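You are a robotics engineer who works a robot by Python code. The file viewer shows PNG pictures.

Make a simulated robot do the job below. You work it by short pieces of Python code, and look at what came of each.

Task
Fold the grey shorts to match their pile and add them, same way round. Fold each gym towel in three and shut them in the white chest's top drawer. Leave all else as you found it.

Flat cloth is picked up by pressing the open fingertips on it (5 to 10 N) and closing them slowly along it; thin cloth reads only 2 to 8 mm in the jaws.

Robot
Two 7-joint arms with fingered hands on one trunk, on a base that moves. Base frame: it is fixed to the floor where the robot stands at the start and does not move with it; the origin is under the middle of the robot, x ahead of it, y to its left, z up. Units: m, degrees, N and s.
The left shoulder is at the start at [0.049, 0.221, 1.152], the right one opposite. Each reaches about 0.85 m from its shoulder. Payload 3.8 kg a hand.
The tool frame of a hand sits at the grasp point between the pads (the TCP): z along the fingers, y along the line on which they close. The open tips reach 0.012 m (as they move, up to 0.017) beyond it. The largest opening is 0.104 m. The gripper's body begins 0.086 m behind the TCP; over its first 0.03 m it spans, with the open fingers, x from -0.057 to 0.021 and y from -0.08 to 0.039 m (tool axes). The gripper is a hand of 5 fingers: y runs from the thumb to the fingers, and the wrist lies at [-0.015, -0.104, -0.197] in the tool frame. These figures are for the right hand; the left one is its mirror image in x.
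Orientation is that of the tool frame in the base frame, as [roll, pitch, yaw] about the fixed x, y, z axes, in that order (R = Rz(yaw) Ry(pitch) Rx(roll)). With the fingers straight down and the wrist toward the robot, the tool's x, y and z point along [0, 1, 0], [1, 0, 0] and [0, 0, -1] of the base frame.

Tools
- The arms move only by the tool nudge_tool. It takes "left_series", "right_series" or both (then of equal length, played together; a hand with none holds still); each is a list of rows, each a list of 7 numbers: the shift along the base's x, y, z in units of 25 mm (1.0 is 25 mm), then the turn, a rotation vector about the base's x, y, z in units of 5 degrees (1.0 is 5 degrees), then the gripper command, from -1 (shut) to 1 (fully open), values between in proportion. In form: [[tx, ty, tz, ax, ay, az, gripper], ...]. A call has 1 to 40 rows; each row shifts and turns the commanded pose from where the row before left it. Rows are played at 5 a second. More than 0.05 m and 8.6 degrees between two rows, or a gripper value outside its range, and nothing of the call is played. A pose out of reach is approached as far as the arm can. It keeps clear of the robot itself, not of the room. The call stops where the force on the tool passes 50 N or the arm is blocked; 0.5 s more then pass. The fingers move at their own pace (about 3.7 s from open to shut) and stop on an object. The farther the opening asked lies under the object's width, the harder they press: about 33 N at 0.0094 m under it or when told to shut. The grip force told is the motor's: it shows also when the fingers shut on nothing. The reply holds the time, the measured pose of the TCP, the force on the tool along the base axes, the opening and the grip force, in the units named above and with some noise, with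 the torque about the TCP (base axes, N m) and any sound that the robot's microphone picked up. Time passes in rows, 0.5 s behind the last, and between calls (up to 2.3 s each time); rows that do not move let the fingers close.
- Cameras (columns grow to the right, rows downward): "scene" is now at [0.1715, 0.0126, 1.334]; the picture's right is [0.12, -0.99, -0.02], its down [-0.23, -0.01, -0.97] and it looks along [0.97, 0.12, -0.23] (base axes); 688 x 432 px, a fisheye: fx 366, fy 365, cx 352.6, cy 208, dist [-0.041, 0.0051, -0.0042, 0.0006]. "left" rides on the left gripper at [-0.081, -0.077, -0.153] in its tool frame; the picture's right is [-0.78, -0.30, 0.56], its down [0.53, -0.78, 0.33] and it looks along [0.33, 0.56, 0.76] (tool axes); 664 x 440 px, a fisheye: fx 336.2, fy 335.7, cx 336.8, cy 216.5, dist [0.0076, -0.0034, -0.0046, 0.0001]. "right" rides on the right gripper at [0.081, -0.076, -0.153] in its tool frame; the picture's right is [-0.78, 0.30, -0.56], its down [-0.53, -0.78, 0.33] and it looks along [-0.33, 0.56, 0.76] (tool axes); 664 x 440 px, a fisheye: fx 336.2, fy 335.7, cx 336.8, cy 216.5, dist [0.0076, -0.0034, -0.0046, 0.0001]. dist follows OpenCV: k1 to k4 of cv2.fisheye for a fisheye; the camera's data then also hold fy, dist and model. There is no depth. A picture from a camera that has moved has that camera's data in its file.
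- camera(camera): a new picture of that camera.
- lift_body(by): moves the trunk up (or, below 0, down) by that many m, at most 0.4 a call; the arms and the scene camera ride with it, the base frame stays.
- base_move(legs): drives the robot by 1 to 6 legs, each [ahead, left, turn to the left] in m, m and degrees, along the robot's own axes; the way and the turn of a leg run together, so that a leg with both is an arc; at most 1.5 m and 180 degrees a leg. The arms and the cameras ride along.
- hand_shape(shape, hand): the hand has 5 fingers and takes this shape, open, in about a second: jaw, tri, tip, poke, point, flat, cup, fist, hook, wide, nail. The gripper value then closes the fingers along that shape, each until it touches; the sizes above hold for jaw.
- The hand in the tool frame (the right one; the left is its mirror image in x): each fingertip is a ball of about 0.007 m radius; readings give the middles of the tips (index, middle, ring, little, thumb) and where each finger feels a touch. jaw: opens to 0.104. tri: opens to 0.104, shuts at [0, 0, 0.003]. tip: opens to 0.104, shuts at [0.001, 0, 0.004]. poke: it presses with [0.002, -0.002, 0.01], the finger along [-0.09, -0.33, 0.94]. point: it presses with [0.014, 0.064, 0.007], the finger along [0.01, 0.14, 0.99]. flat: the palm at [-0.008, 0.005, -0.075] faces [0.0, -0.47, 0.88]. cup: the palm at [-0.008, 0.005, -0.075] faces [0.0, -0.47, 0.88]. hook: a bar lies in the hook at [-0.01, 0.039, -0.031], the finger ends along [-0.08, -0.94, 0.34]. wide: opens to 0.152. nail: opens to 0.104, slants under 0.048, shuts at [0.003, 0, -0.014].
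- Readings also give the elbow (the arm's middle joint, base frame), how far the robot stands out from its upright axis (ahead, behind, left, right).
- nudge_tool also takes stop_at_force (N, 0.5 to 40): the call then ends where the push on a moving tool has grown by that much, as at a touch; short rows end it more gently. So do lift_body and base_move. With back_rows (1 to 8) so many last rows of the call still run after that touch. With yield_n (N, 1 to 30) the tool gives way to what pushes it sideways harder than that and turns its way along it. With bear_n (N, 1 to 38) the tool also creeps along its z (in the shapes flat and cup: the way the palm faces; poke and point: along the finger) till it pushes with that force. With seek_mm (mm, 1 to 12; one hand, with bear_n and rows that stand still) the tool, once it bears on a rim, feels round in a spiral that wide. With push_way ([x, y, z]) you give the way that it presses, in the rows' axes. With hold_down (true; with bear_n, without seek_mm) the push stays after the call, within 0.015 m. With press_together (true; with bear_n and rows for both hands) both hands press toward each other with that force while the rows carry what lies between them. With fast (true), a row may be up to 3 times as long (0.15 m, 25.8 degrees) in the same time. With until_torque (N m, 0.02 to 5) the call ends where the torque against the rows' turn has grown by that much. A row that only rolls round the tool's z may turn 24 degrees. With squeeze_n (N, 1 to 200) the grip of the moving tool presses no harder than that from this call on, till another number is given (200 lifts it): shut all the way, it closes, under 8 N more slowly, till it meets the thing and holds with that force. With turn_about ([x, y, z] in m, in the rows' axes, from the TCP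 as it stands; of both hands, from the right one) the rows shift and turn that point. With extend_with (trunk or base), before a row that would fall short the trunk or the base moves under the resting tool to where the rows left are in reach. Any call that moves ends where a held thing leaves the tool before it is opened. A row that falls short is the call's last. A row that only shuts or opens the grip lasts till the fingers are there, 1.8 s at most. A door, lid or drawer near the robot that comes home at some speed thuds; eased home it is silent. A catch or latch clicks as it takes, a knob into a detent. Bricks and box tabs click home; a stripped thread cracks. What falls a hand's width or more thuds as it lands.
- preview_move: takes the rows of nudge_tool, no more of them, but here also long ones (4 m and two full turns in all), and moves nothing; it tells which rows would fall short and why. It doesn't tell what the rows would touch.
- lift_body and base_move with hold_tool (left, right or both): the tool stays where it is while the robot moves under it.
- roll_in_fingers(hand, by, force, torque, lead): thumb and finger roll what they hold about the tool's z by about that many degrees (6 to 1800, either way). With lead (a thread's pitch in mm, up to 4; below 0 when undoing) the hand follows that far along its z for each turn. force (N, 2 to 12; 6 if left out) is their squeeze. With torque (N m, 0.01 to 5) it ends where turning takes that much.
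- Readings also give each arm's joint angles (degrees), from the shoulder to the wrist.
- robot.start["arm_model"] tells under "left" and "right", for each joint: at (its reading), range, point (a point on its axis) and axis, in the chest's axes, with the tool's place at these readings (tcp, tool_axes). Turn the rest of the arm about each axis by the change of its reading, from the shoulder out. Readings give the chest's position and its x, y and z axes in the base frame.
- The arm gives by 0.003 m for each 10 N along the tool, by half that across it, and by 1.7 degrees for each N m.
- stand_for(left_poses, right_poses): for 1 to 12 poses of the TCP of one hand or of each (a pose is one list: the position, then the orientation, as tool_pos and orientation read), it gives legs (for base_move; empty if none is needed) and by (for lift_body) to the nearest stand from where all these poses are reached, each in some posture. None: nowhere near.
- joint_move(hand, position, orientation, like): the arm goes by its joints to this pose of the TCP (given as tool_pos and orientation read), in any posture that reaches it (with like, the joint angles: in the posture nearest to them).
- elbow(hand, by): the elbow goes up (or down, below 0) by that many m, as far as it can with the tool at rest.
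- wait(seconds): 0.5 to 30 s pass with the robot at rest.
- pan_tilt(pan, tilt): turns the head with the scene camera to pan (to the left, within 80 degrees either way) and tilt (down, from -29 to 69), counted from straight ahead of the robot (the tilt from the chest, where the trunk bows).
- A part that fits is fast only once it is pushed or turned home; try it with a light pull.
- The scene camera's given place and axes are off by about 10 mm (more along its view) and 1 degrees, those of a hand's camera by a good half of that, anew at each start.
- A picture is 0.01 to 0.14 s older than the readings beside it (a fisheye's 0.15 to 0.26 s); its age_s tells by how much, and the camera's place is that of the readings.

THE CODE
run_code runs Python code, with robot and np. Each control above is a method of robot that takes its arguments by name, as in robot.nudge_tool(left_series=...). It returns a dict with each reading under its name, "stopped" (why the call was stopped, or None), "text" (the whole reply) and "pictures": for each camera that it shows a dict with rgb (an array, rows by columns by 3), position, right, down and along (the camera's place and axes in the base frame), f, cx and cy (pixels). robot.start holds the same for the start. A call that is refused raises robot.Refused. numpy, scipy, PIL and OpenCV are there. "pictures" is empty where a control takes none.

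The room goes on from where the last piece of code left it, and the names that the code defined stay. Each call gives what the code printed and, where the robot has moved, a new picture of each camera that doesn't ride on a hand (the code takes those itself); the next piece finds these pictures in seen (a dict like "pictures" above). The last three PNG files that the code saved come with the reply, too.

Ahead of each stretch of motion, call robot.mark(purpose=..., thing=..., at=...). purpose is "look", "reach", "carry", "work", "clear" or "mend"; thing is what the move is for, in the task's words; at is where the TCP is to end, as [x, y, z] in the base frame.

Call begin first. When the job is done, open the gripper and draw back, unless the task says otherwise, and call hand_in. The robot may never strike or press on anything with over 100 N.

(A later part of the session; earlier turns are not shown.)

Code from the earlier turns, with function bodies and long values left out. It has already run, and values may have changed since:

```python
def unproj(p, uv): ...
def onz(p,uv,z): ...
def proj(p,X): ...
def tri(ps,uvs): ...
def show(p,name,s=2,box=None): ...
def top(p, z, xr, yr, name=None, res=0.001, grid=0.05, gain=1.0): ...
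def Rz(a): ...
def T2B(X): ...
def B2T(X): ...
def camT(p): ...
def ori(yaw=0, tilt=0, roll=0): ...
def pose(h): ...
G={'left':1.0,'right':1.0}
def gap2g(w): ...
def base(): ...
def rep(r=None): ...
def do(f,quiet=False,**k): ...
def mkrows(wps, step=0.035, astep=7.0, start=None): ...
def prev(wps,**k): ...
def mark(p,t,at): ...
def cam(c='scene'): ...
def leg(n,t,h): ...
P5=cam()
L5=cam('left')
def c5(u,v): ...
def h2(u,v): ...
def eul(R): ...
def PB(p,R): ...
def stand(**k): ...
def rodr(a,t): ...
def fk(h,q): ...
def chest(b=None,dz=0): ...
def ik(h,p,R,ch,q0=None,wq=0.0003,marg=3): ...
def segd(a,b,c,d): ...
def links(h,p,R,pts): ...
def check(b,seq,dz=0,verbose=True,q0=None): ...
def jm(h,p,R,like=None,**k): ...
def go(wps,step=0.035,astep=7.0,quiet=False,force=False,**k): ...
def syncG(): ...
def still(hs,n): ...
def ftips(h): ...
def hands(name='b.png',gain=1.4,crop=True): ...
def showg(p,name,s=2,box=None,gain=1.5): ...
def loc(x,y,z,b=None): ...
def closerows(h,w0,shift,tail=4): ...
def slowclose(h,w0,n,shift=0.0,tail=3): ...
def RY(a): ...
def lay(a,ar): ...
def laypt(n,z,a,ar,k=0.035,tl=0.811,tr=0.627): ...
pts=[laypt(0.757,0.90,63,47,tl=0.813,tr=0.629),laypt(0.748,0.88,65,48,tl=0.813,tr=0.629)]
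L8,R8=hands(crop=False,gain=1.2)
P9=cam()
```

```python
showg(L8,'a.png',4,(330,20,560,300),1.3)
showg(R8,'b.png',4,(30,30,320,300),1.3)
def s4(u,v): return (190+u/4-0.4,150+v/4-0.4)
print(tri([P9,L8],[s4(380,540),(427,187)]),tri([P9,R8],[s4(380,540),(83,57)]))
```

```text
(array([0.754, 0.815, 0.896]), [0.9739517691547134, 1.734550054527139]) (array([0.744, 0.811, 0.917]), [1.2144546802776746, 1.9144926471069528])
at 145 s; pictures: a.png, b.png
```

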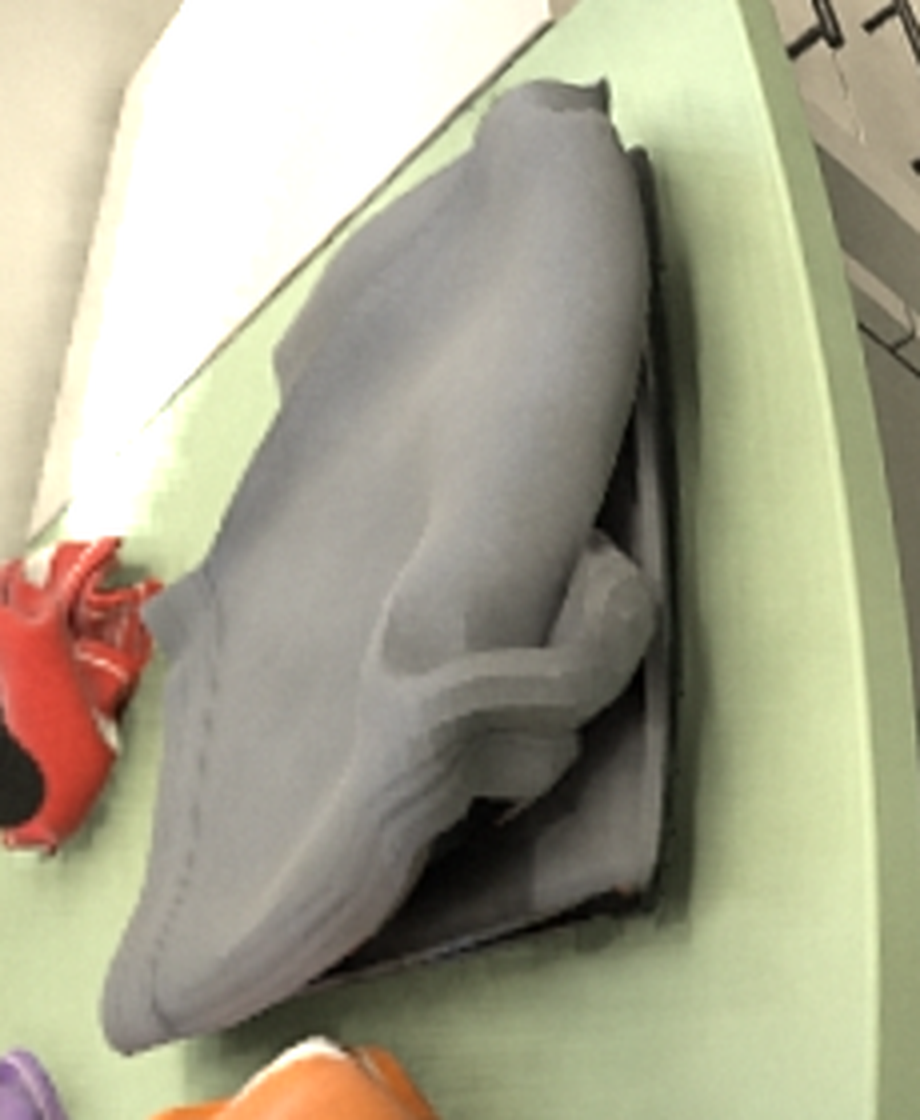

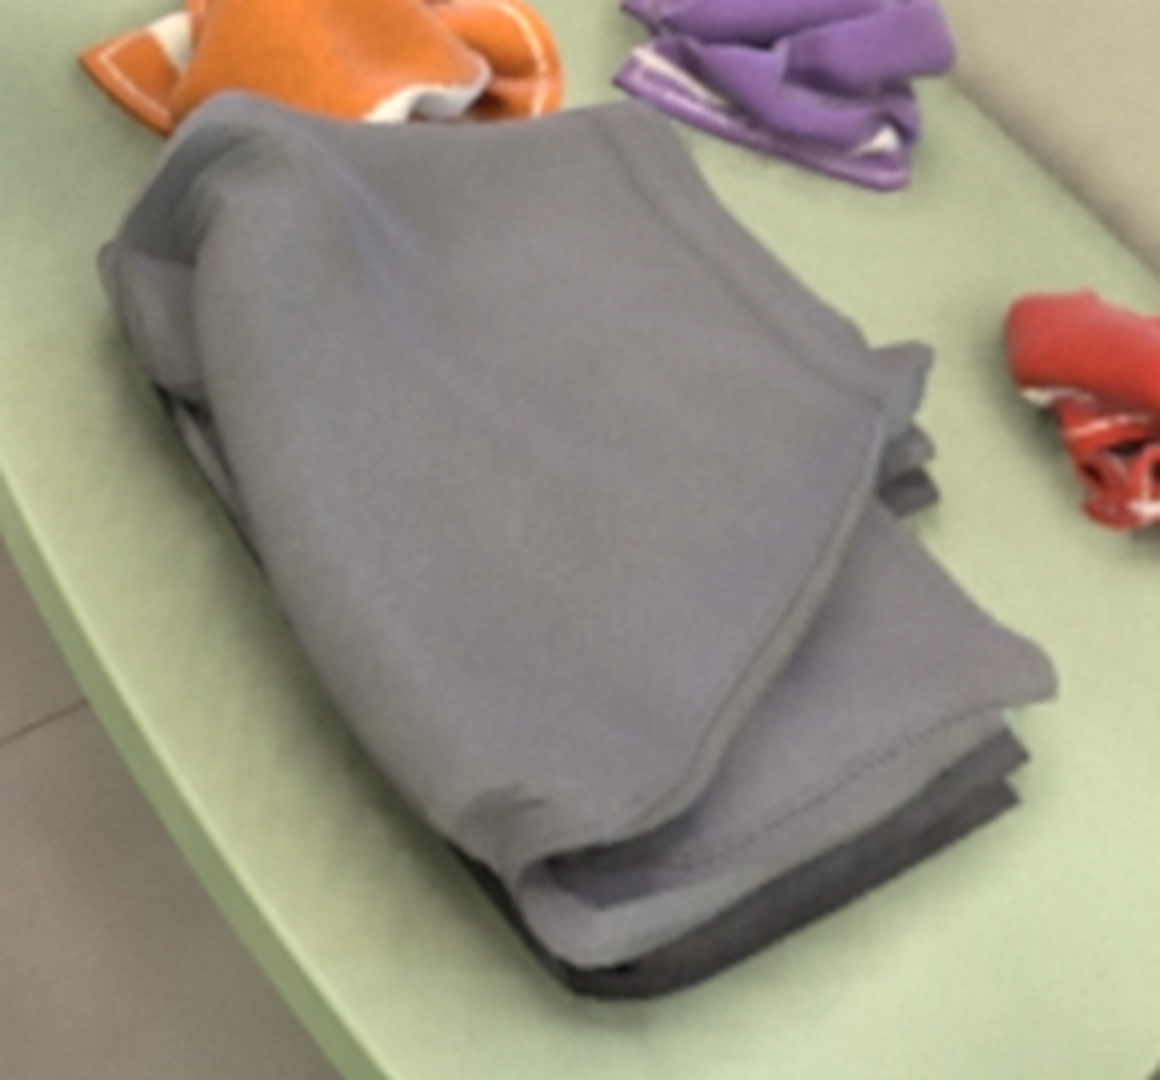

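```python
mark('work','grey shorts',[0.735,0.865,0.86])
go({'left':[([0.80,0.775,0.94],ori(-55,5),gap2g(0.012),8),([0.80,0.775,0.875],ori(-55,0),None,5)]},quiet=True)
go({'left':[([0.795,0.782,0.862],None,None,2),([0.765,0.82,0.86],None,None,6),([0.735,0.86,0.856],None,None,6)]},stop_at_force=7)
L8,R8=hands(crop=False,gain=1.2)
```

```text
t 152.8 stopped None base [ 0.306  0.704 -0.2  ] out [0.5, 0.39, 0.47, 0.58] chest [0.287 0.703 1.274]
  left [0.735 0.859 0.856] y [ 0.57 -0.82 -0.  ] z [-0. -0. -1.] F [0.5 0.1 0.1] gap 0.0119 gf 0.0 el [0.392 1.099 1.046] q [ 11  39 -25 106  57 -62 -29]
  right [0.71  0.5   0.989] y [0.88 0.32 0.35] z [ 0.33  0.12 -0.94] F [ 0.4 -0.1 -0.6] gap 0.0601 gf 0.1 el [0.336 0.196 1.207] q [-15  79 -11 139  15 -37  58]
   left joints allow a turn about the tool's z of: [170.0, -140.0]
at 153 s; pictures: scene, b.png
```

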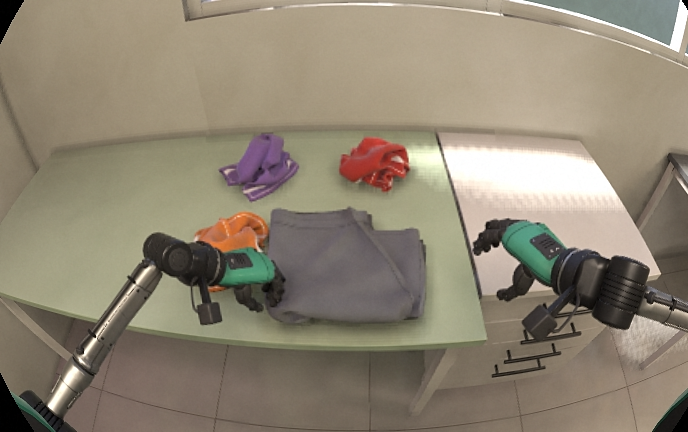

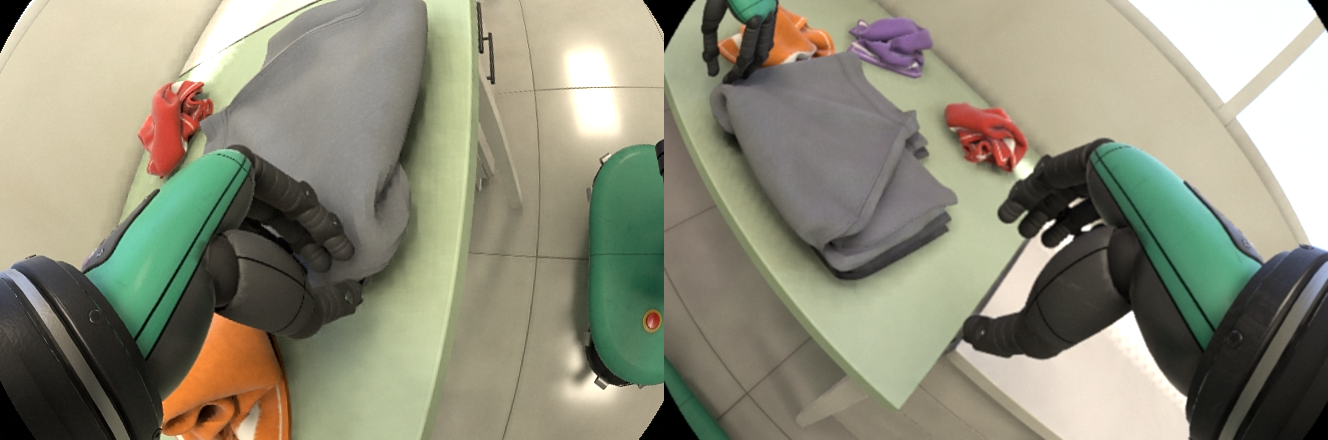

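```python
mark('clear','grey shorts',[0.74,1.02,0.99])
go({'left':[([0.73,0.868,0.90],None,gap2g(0.02),3),([0.74,1.04,1.0],ori(-40,10),gap2g(0.06))]})
L8,R8=hands(crop=False,gain=1.2)
P9=cam(); showg(P9,'a.png',4,(190,150,500,380),1.4)
top(P9,0.85,(0.65,1.2),(0.4,1.1),'c.png',res=0.0007,grid=0.05,gain=1.4)
```

```text
t 155.1 stopped None base [ 0.306  0.704 -0.2  ] out [0.5, 0.39, 0.53, 0.58] chest [0.287 0.703 1.275]
  left [0.739 1.04  1.   ] y [ 0.76 -0.63  0.17] z [ 0.13 -0.11 -0.99] F [ 0.5 -0.2 -0.2] gap 0.0587 gf 0.1 el [0.322 1.167 1.108] q [-10  54  17 113  82 -64 -33]
  right [0.71  0.5   0.989] y [0.88 0.32 0.35] z [ 0.33  0.12 -0.94] F [ 0.4 -0.2 -0.5] gap 0.0601 gf 0.1 el [0.335 0.196 1.206] q [-15  79 -11 139  15 -37  58]
   left joints allow a turn about the tool's z of: [160.0, -110.0]
at 155 s; pictures: scene, b.png, a.png, c.png
```

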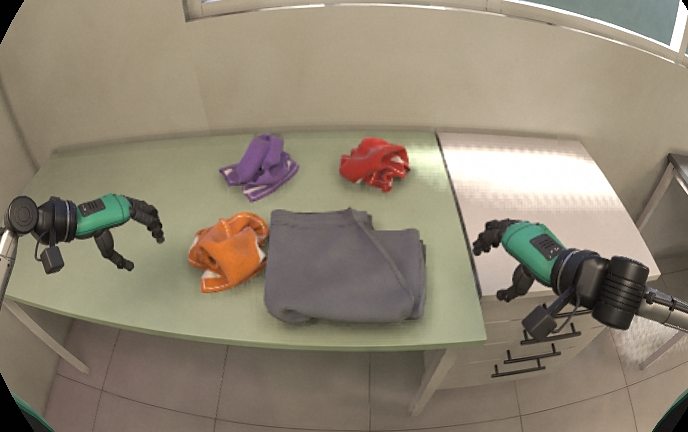

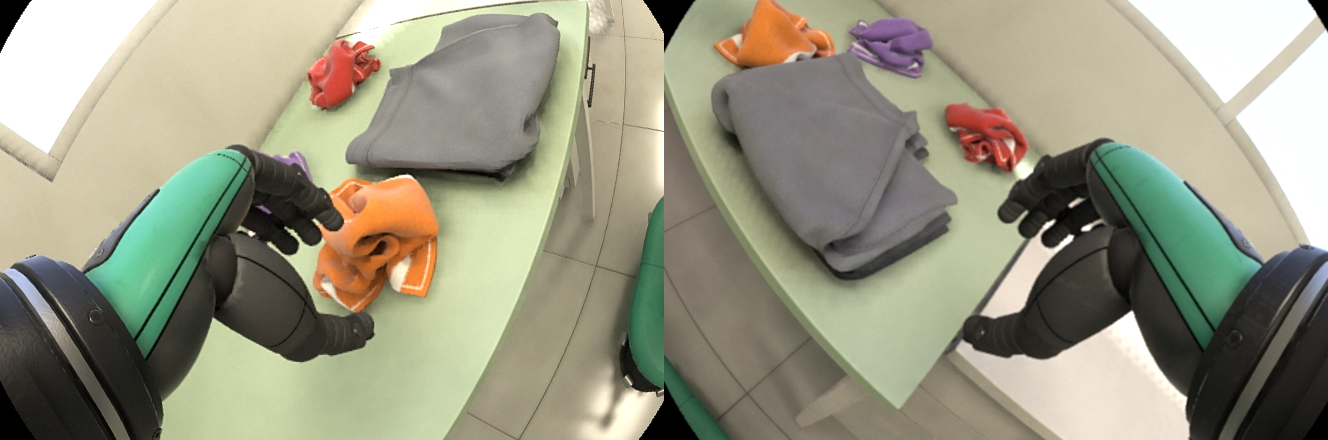

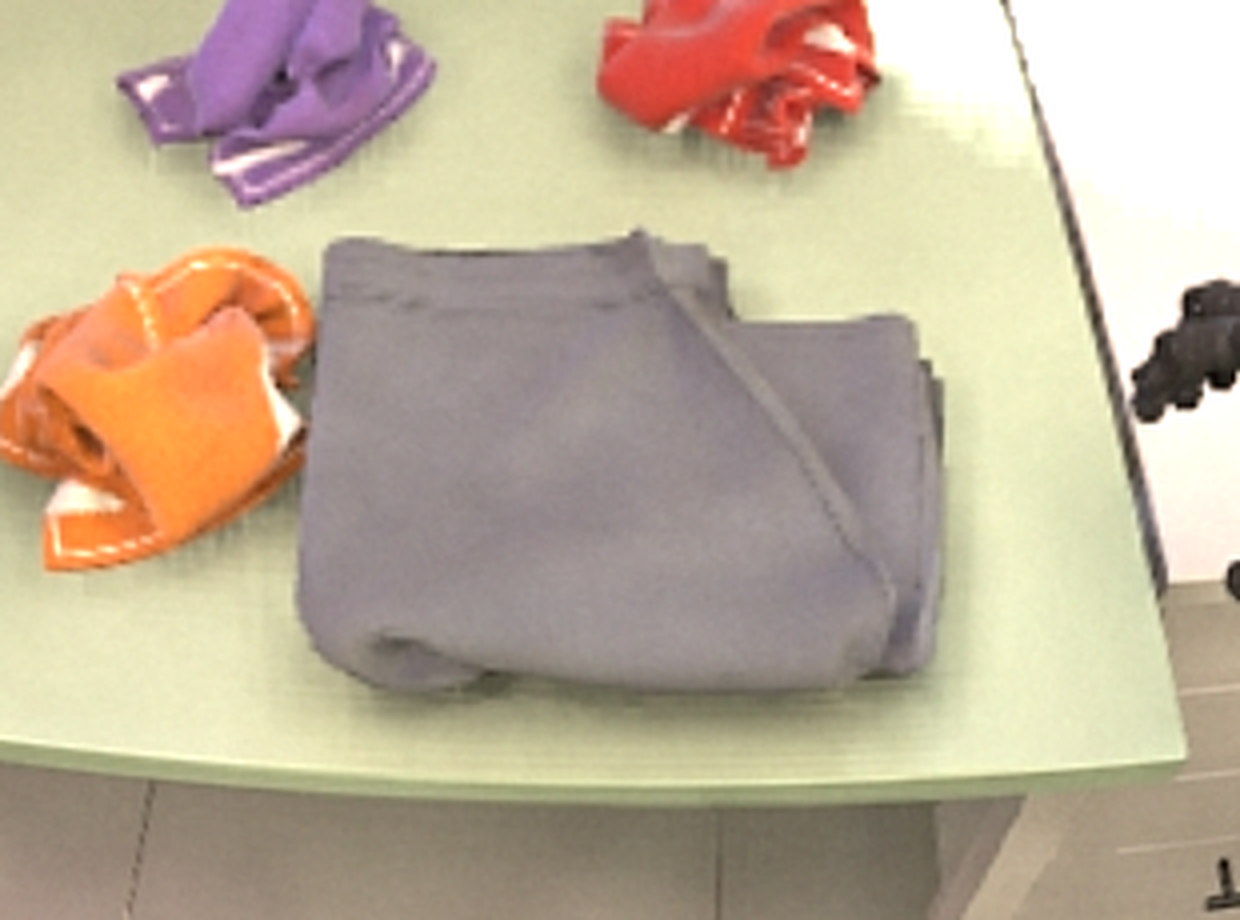

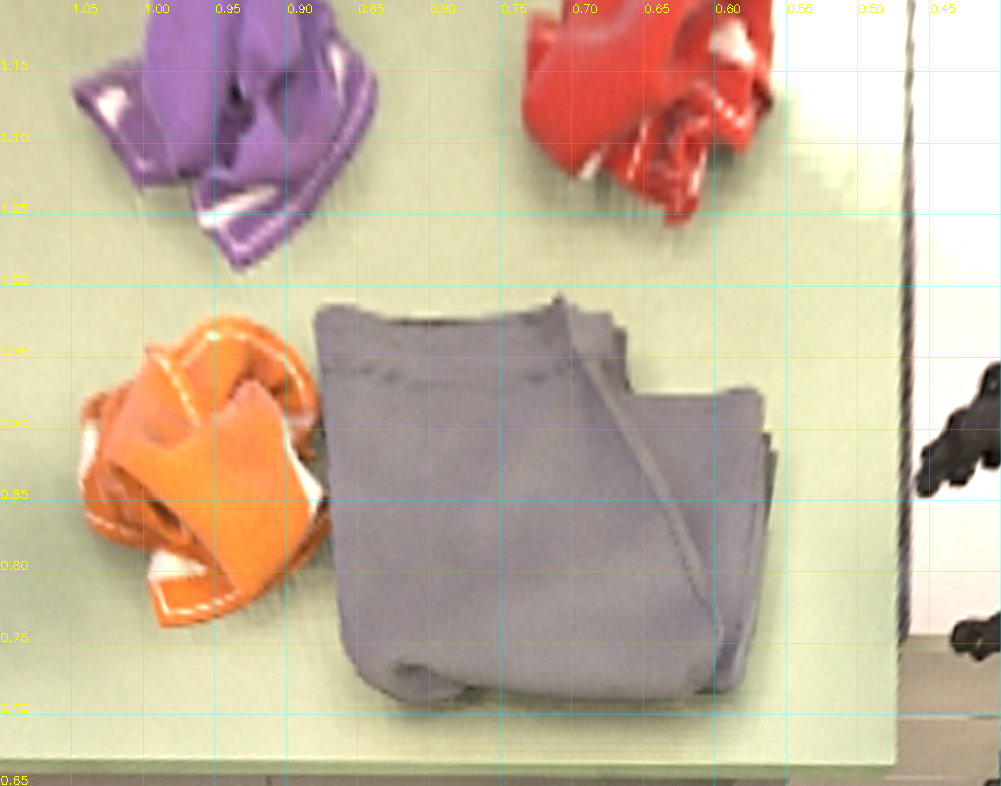

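```python
showg(L8,'a.png',7,(295,160,455,325),1.0)
showg(L5,'b.png',7,(450,0,620,100),1.0)
showg(P5,'c.png',5,(270,90,540,295),1.1)
```

```text
at 155 s; pictures: a.png, b.png, c.png
```

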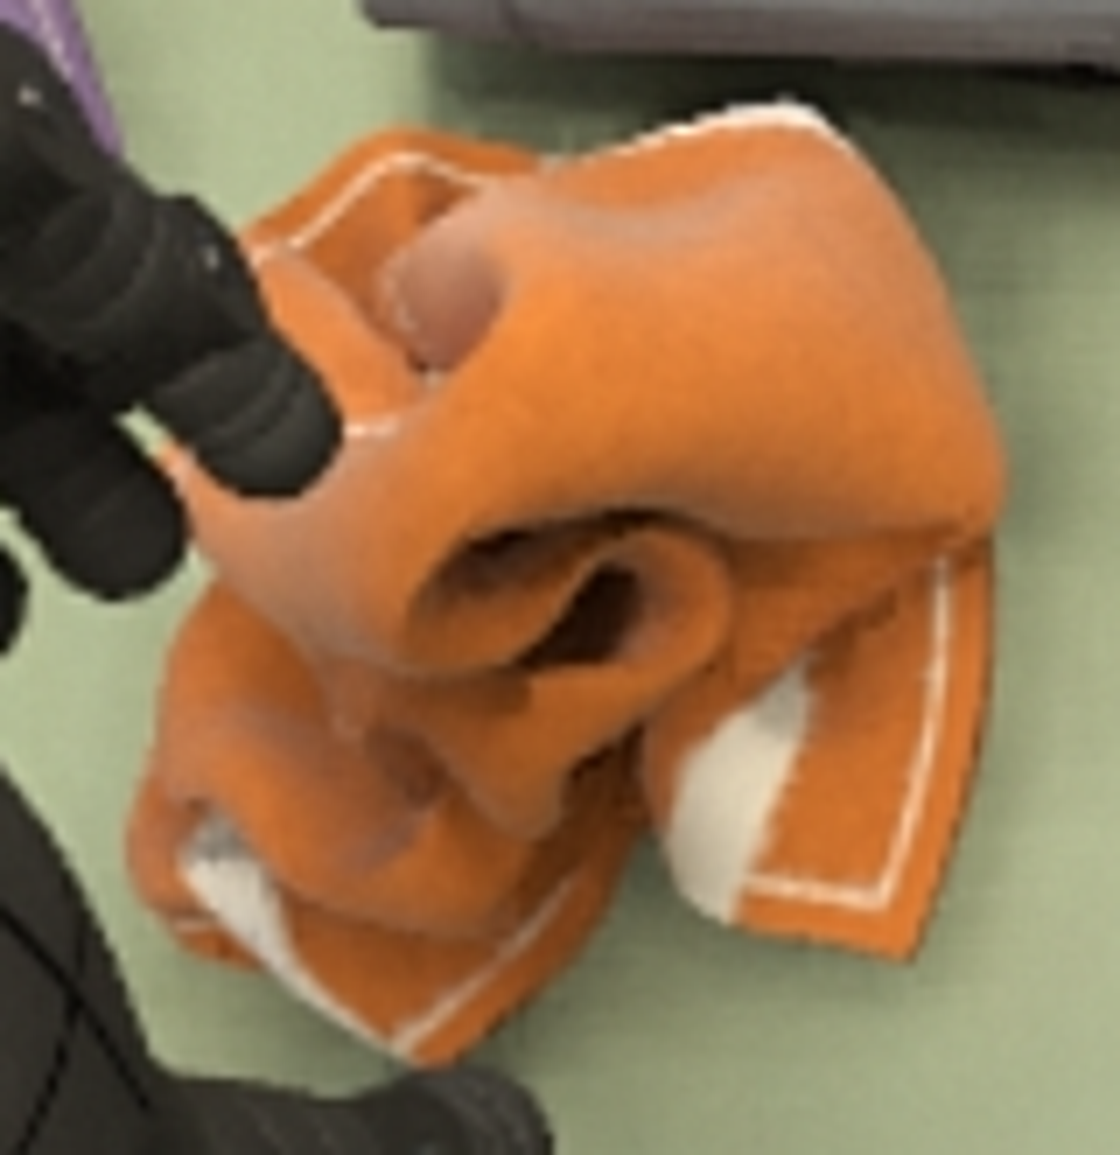

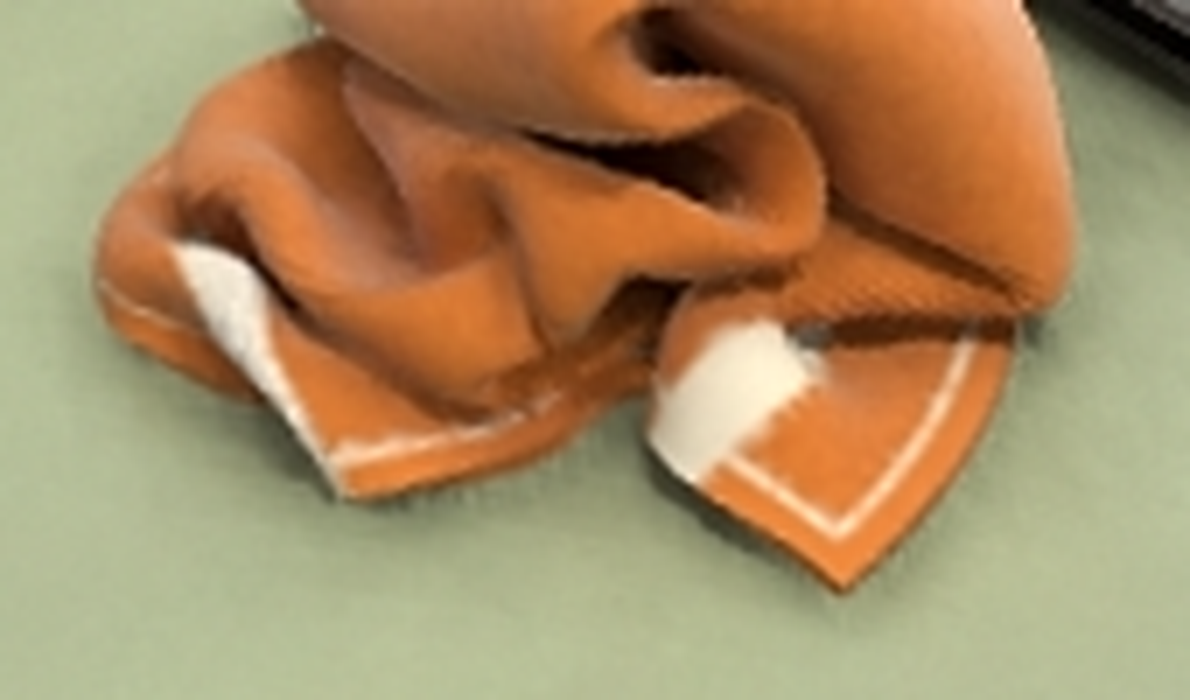

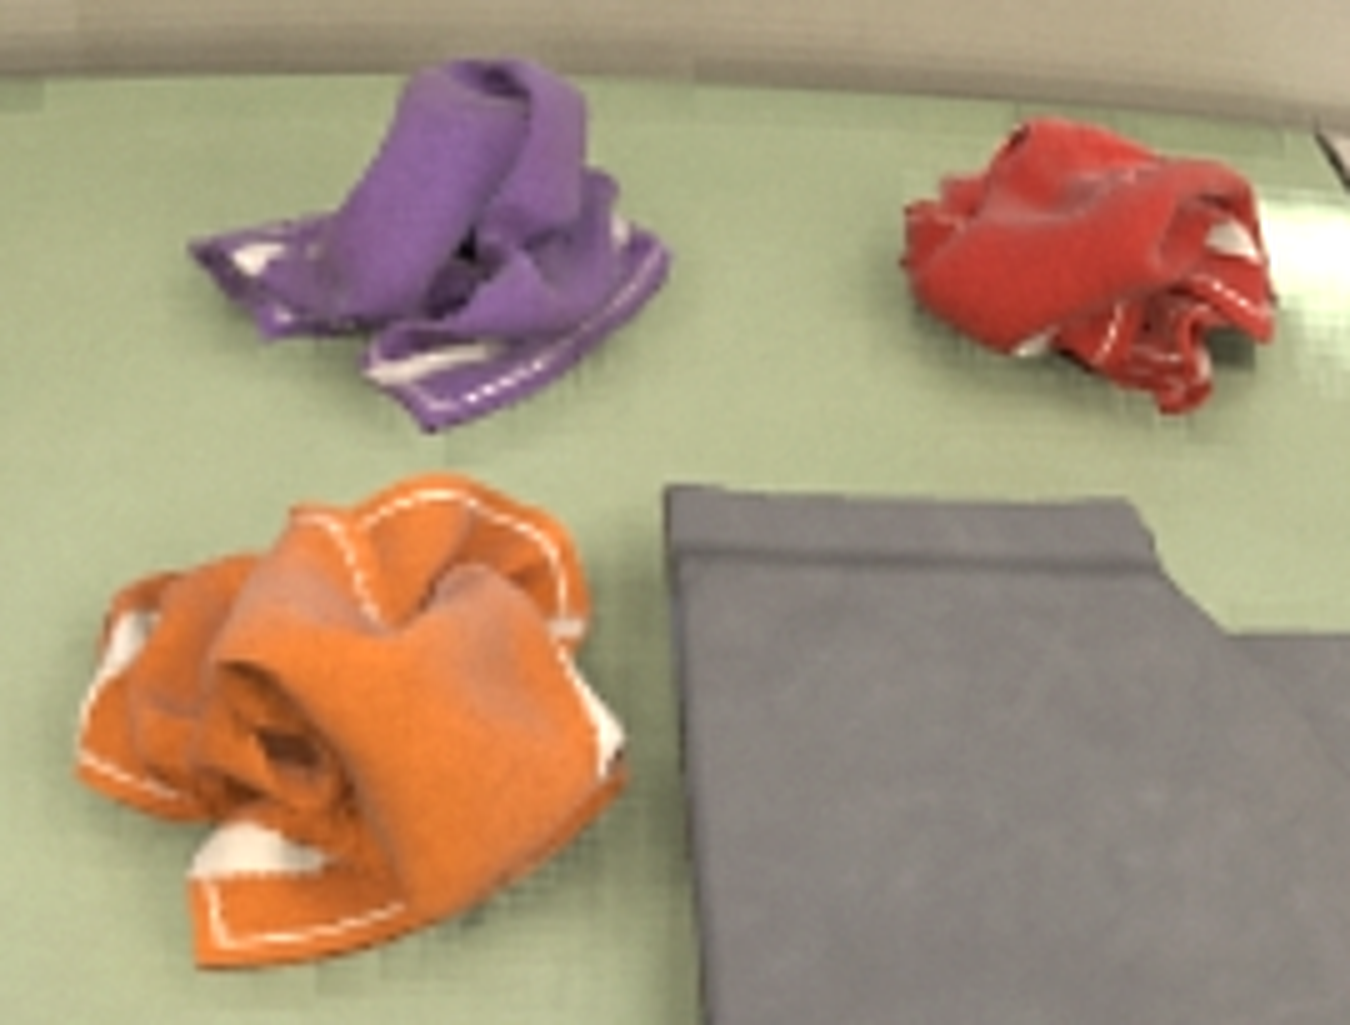

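```python
mark('reach',"white chest's top drawer",[0.745,0.17,0.715])
do('base_move',legs=[leg(0.13,0.42,0)],quiet=True)
do('lift_body',by=-0.13)
P9=cam(); R8=cam('right'); L8=cam('left')
showg(P9,'a.png',2,None,1.2); showg(R8,'b.png',2,None,1.2)
```

```text
t 160.1 stopped None base [ 0.131  0.425 -0.1  ] out [0.5, 0.36, 0.52, 0.56] chest [0.147 0.425 1.142]
  left [0.564 0.764 0.871] y [ 0.76 -0.63  0.17] z [ 0.14 -0.1  -0.98] F [ 0.1  0.1 -0.7] gap 0.0607 gf 0.0 el [0.152 0.876 0.956] q [-10  49  27 120  81 -69 -34]
  right [0.537 0.224 0.847] y [0.89 0.32 0.32] z [ 0.3   0.12 -0.95] F [ 0.5  0.1 -0.6] gap 0.0601 gf 0.0 el [ 0.136 -0.057  1.011] q [-26  62   7 144  23 -41  37]
at 160 s; pictures: scene, a.png, b.png
```

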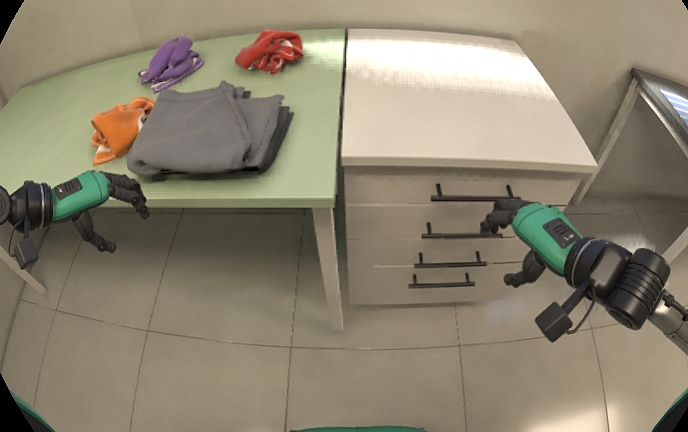

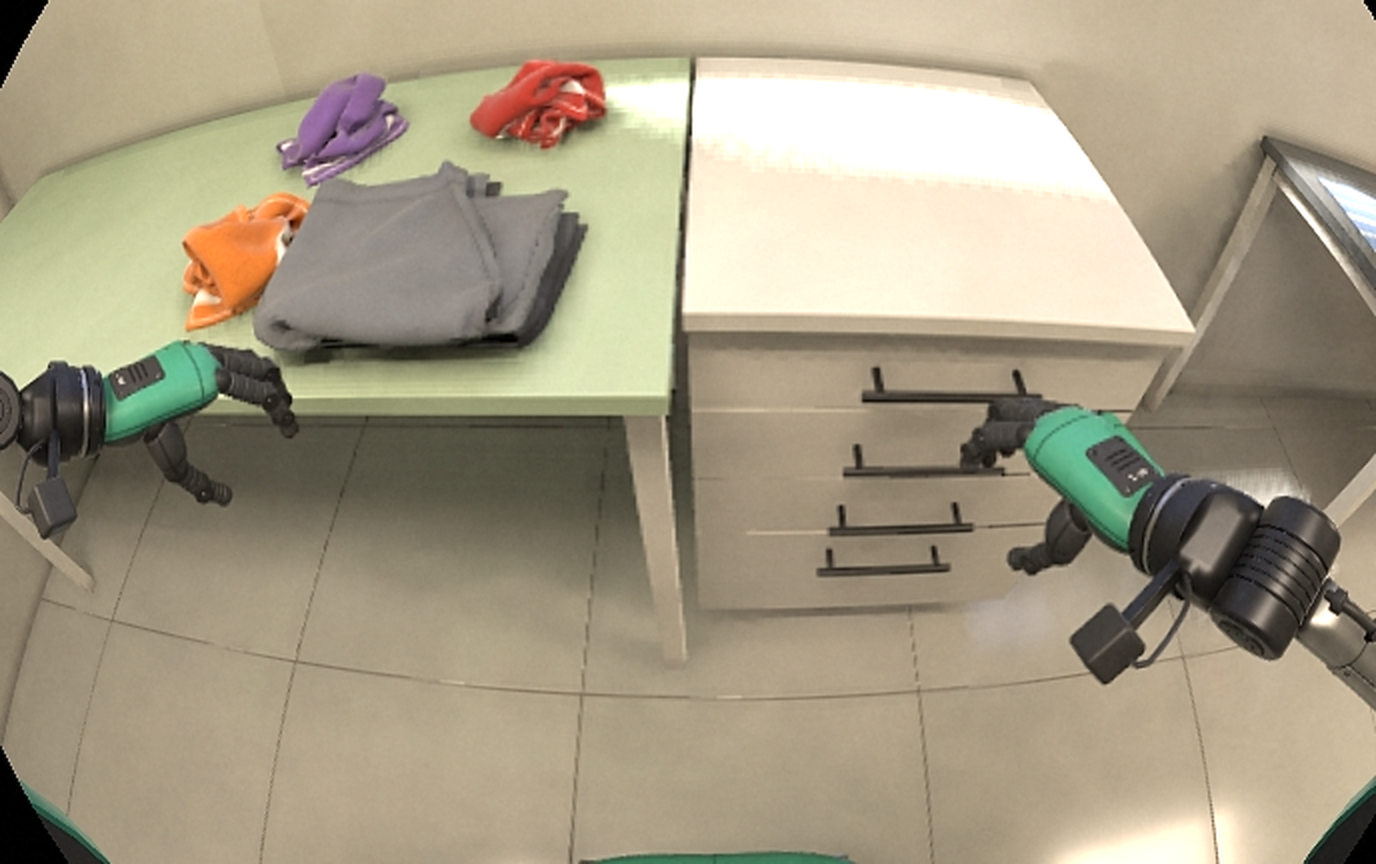

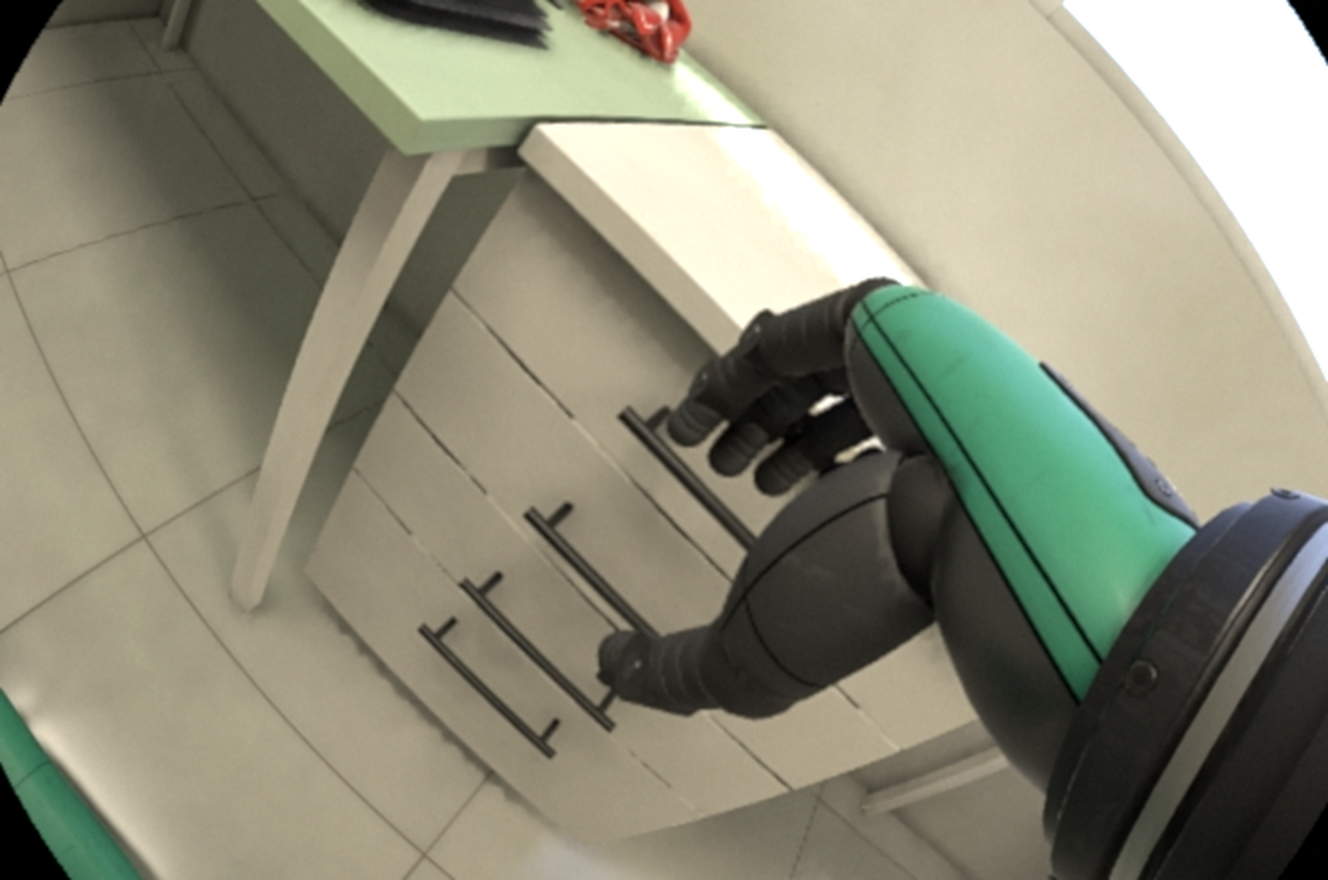

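```python
showg(L8,'a.png',2,None,1.2)
print('bar L end',tri([P9,R8],[h2(863,397),h2(624,412)]))
print('post foot',tri([P9,R8],[h2(876,369),h2(666,411)]))
print('bar2 L end',tri([P9,R8],[h2(844,471),h2(529,513)]))
print('bar4 L, R',tri([P9,R8],[h2(818,572),h2(422,628)]),tri([P9,R8],[h2(949,567),h2(552,754)]))
print('top FL',tri([P9,R8],[h2(683,314),h2(539,123)]),'under',tri([P9,R8],[h2(684,331),h2(519,153)]))
print('drawer low L',tri([P9,R8],[h2(691,410),h2(452,288)]))
print('table corner',tri([P9,R8],[h2(669,397),h2(420,121)]))
print('top FR',onz(P9,[h2(1195,331),h2(683,314)],0.80))
```

```text
bar L end (array([0.753, 0.271, 0.719]), [0.5180370501471839, 0.8129786603676254])
post foot (array([0.791, 0.252, 0.719]), [0.397628580563674, 0.610537538090861])
bar2 L end (array([0.76 , 0.27 , 0.582]), [0.2464594679552675, 0.3850278385462368])
bar4 L, R (array([0.757, 0.269, 0.339]), [0.7097681390028497, 0.9661022271233488]) (array([0.749, 0.079, 0.351]), [0.41642083263886875, 0.5654429617480684])
top FL (array([0.772, 0.444, 0.812]), [2.1739016617731104, 3.0423397509175985]) under (array([0.776, 0.445, 0.786]), [1.4771144001089724, 2.0688911806254198])
drawer low L (array([0.794, 0.44 , 0.653]), [1.7900874211484405, 2.4484618741754494])
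table corner (array([0.674, 0.455, 0.81 ]), [0.7877985497738239, 1.212227346385938])
top FR [[ 0.784 -0.113  0.8  ]
 [ 0.781  0.447  0.8  ]]
at 160 s; pictures: a.png
```

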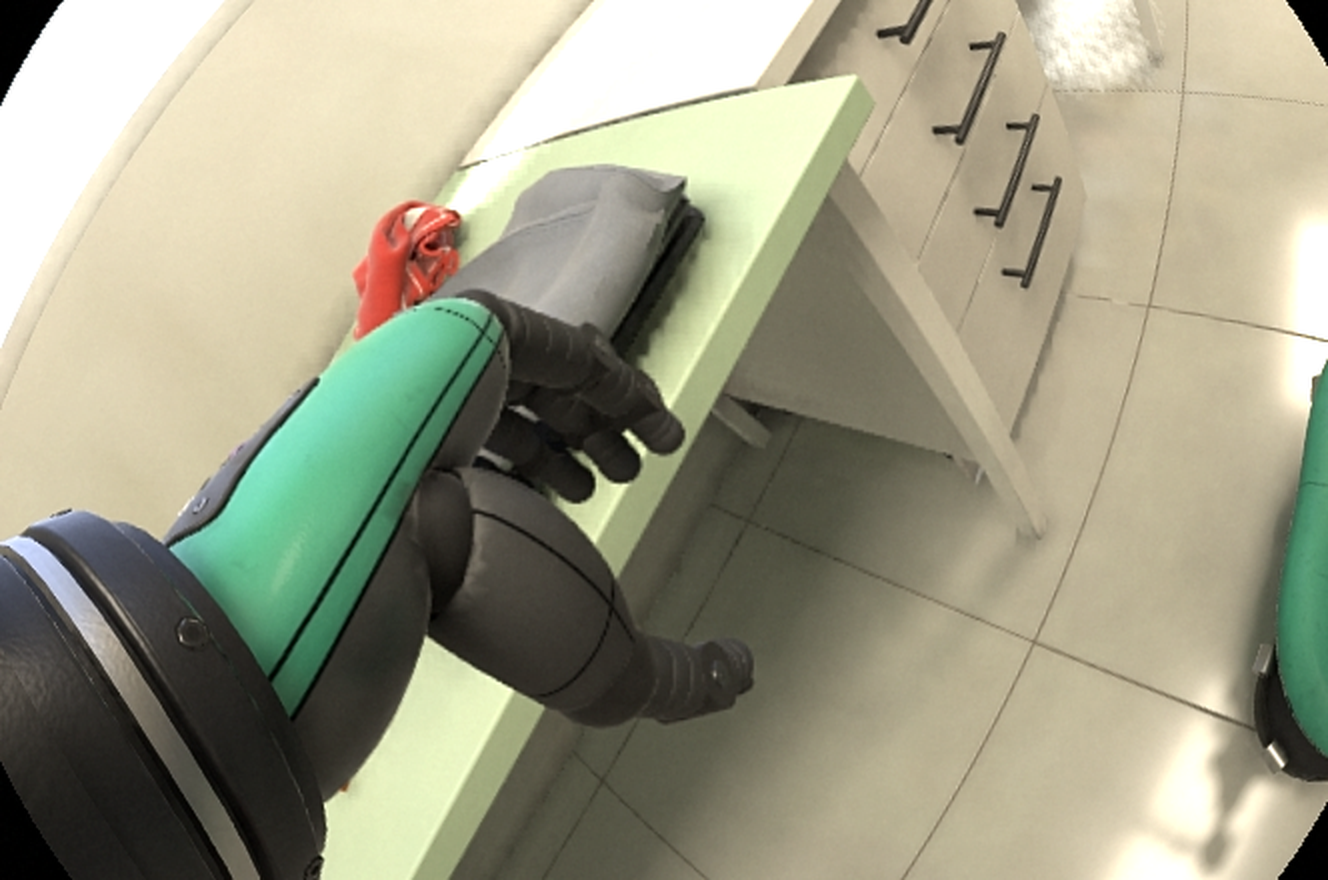

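```python
go({'right':[([0.62,0.20,0.77],ori(8,45),gap2g(0.05)),([0.705,0.185,0.726],ori(0,72),gap2g(0.04))]})
R9=cam('right'); P9=cam(); showg(R9,'b.png',2,None,1.2)
print(proj(R9,[[0.753,0.271,0.719],[0.791,0.252,0.719],[0.753,0.2,0.719]])*2)
```

```text
t 162.5 stopped None base [ 0.131  0.425 -0.1  ] out [0.59, 0.36, 0.52, 0.36] chest [0.148 0.425 1.142]
  left [0.565 0.764 0.87 ] y [ 0.76 -0.63  0.17] z [ 0.14 -0.1  -0.99] F [ 0.2 -0.3 -0.5] gap 0.0607 gf 0.1 el [0.151 0.876 0.956] q [-10  49  27 119  81 -69 -34]
  right [0.706 0.186 0.724] y [ 0.31 -0.    0.95] z [ 0.95  0.   -0.31] F [-0.2  0.2  0.5] gap 0.0409 gf 0.0 el [0.198 0.21  0.843] q [  5  -2   8  71 -12  43  11]
   right joints allow a turn about the tool's z of: [20.0, -110.0]
[[387.71  427.521]
 [427.738 463.234]
 [572.039 540.216]]
at 162 s; pictures: scene, b.png
```

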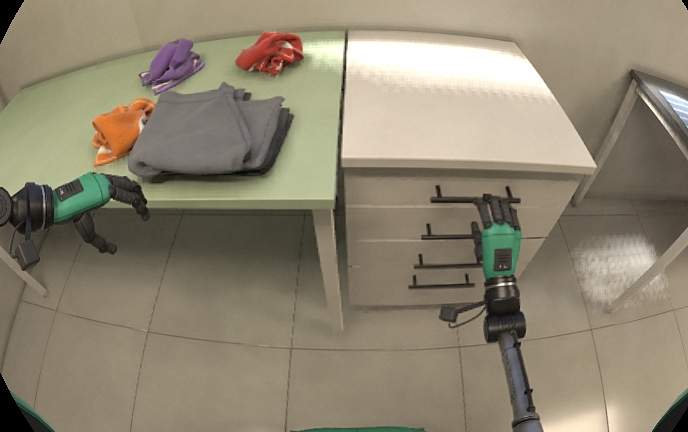

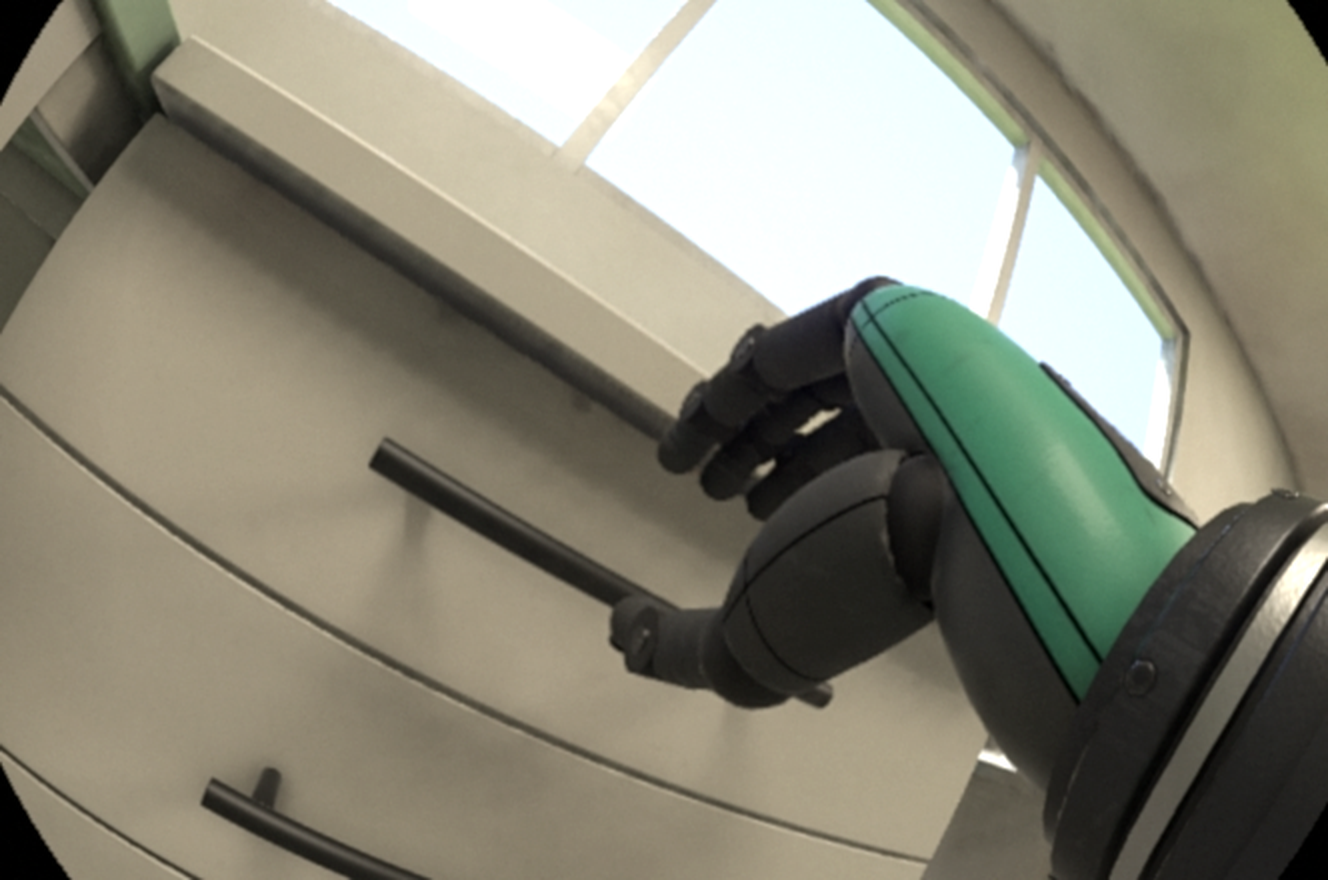

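```python
print(tri([R9,R8],[h2(379,453),h2(624,412)]),tri([R9,P9],[h2(379,453),(431,199)]),tri([R9,P9],[h2(829,697),(521,200)]))
X=tri([R9,R8,P9],[h2(379,453),h2(624,412),(431,199)]);print(X)
```

```text
(array([0.765, 0.27 , 0.711]), [1.3242578171790063, 0.6500313773867299]) (array([0.758, 0.27 , 0.711]), [0.9054727170500158, 0.28391429901601617]) (array([0.754, 0.069, 0.713]), [1.3832204976785885, 0.5384218783682868])
(array([0.759, 0.27 , 0.712]), [1.9964669360692526, 2.1601694355738115, 1.0734187626325862])
at 162 s; pictures: none, as the robot has not moved
```

```python
go({'right':[([0.745,0.182,0.714],None,None,2),([0.766,0.182,0.71],None,None,3)]},stop_at_force=5,quiet=True)
G['right']=-1.0
r=do('nudge_tool',**still(['right'],3),squeeze_n=25)
print(r['right_fingertips'])
R9=cam('right'); showg(R9,'b.png',2,None,1.2)
```

```text
t 168.2 stopped None base [ 0.131  0.425 -0.1  ] out [0.64, 0.36, 0.52, 0.36] chest [0.149 0.425 1.142]
  left [0.565 0.764 0.87 ] y [ 0.76 -0.63  0.17] z [ 0.14 -0.1  -0.99] F [ 0.3 -0.1 -0.4] gap 0.0607 gf 0.1 el [0.151 0.876 0.956] q [-10  49  27 119  81 -69 -34]
  right [0.766 0.182 0.709] y [0.31 0.   0.95] z [ 0.95  0.   -0.31] F [ 1.9 -0.   0.2] gap 0.0 gf 25.2 el [0.275 0.2   0.856] q [ 20   0   9  50 -12  48   9]
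   right_touch: [[0.0055, -0.0011, -0.0047], [-0.0095, -0.0022, -0.0023], [-0.028, -0.0035, -0.0045], [-0.0432, -0.001, -0.011], [0.0014, -0.012, -0.0064]] | right joints allow a turn about the tool's z of: [40.0, -280.0]
[[0.0055, 0.0, 0.0029], [-0.0096, -0.0006, 0.0011], [-0.028, -0.0002, 0.0006], [-0.0436, 0.0029, -0.0128], [-0.0005, -0.0137, 0.0023]]
at 168 s; pictures: scene, b.png
```

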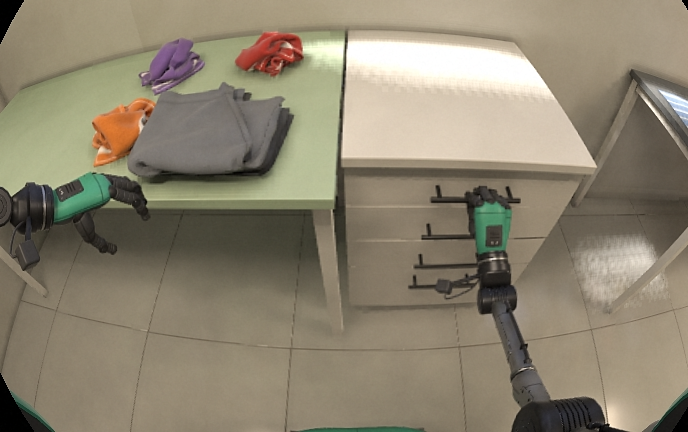

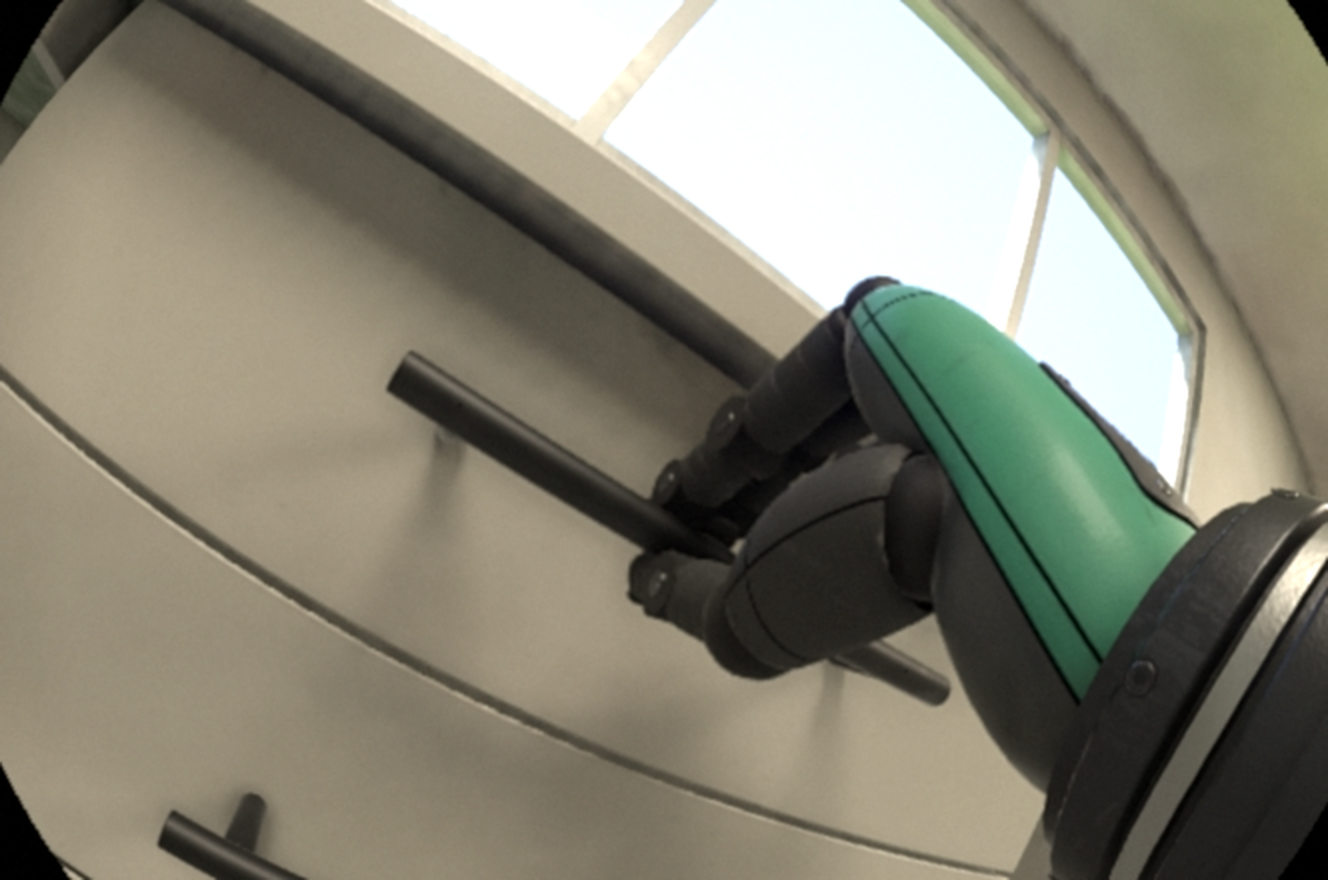

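```python
mark('work',"white chest's top drawer",[0.42,0.18,0.709])
go({'right':[([0.755,0.182,0.709],None,-1,2),([0.52,0.18,0.709],None,-1,14)]},yield_n=6)
P9=cam(); showg(P9,'a.png',2,None,1.2)
```

```text
t 171.9 stopped None base [ 0.131  0.425 -0.1  ] out [0.5, 0.36, 0.52, 0.36] chest [0.148 0.426 1.142]
  left [0.565 0.765 0.869] y [ 0.76 -0.63  0.17] z [ 0.14 -0.11 -0.99] F [ 0.1 -0.1 -0.1] gap 0.0607 gf 0.1 el [0.151 0.876 0.956] q [-10  49  26 119  81 -69 -34]
  right [0.52  0.187 0.708] y [ 0.31 -0.01  0.95] z [ 0.95 -0.03 -0.31] F [ 3.2  7.2 -1.4] gap 0.0 gf 25.0 el [0.05  0.228 0.878] q [-25  -6   9  90 -10  54   9]
   right_touch: [[0.0058, -0.0012, -0.0049], [-0.0094, -0.0025, -0.0029], [-0.0281, -0.0022, -0.004], [-0.0419, -0.0014, -0.0096], [0.0013, -0.0119, -0.0057]] | right joints allow a turn about the tool's z of: [0.0, -110.0]
at 172 s; pictures: scene, a.png
```

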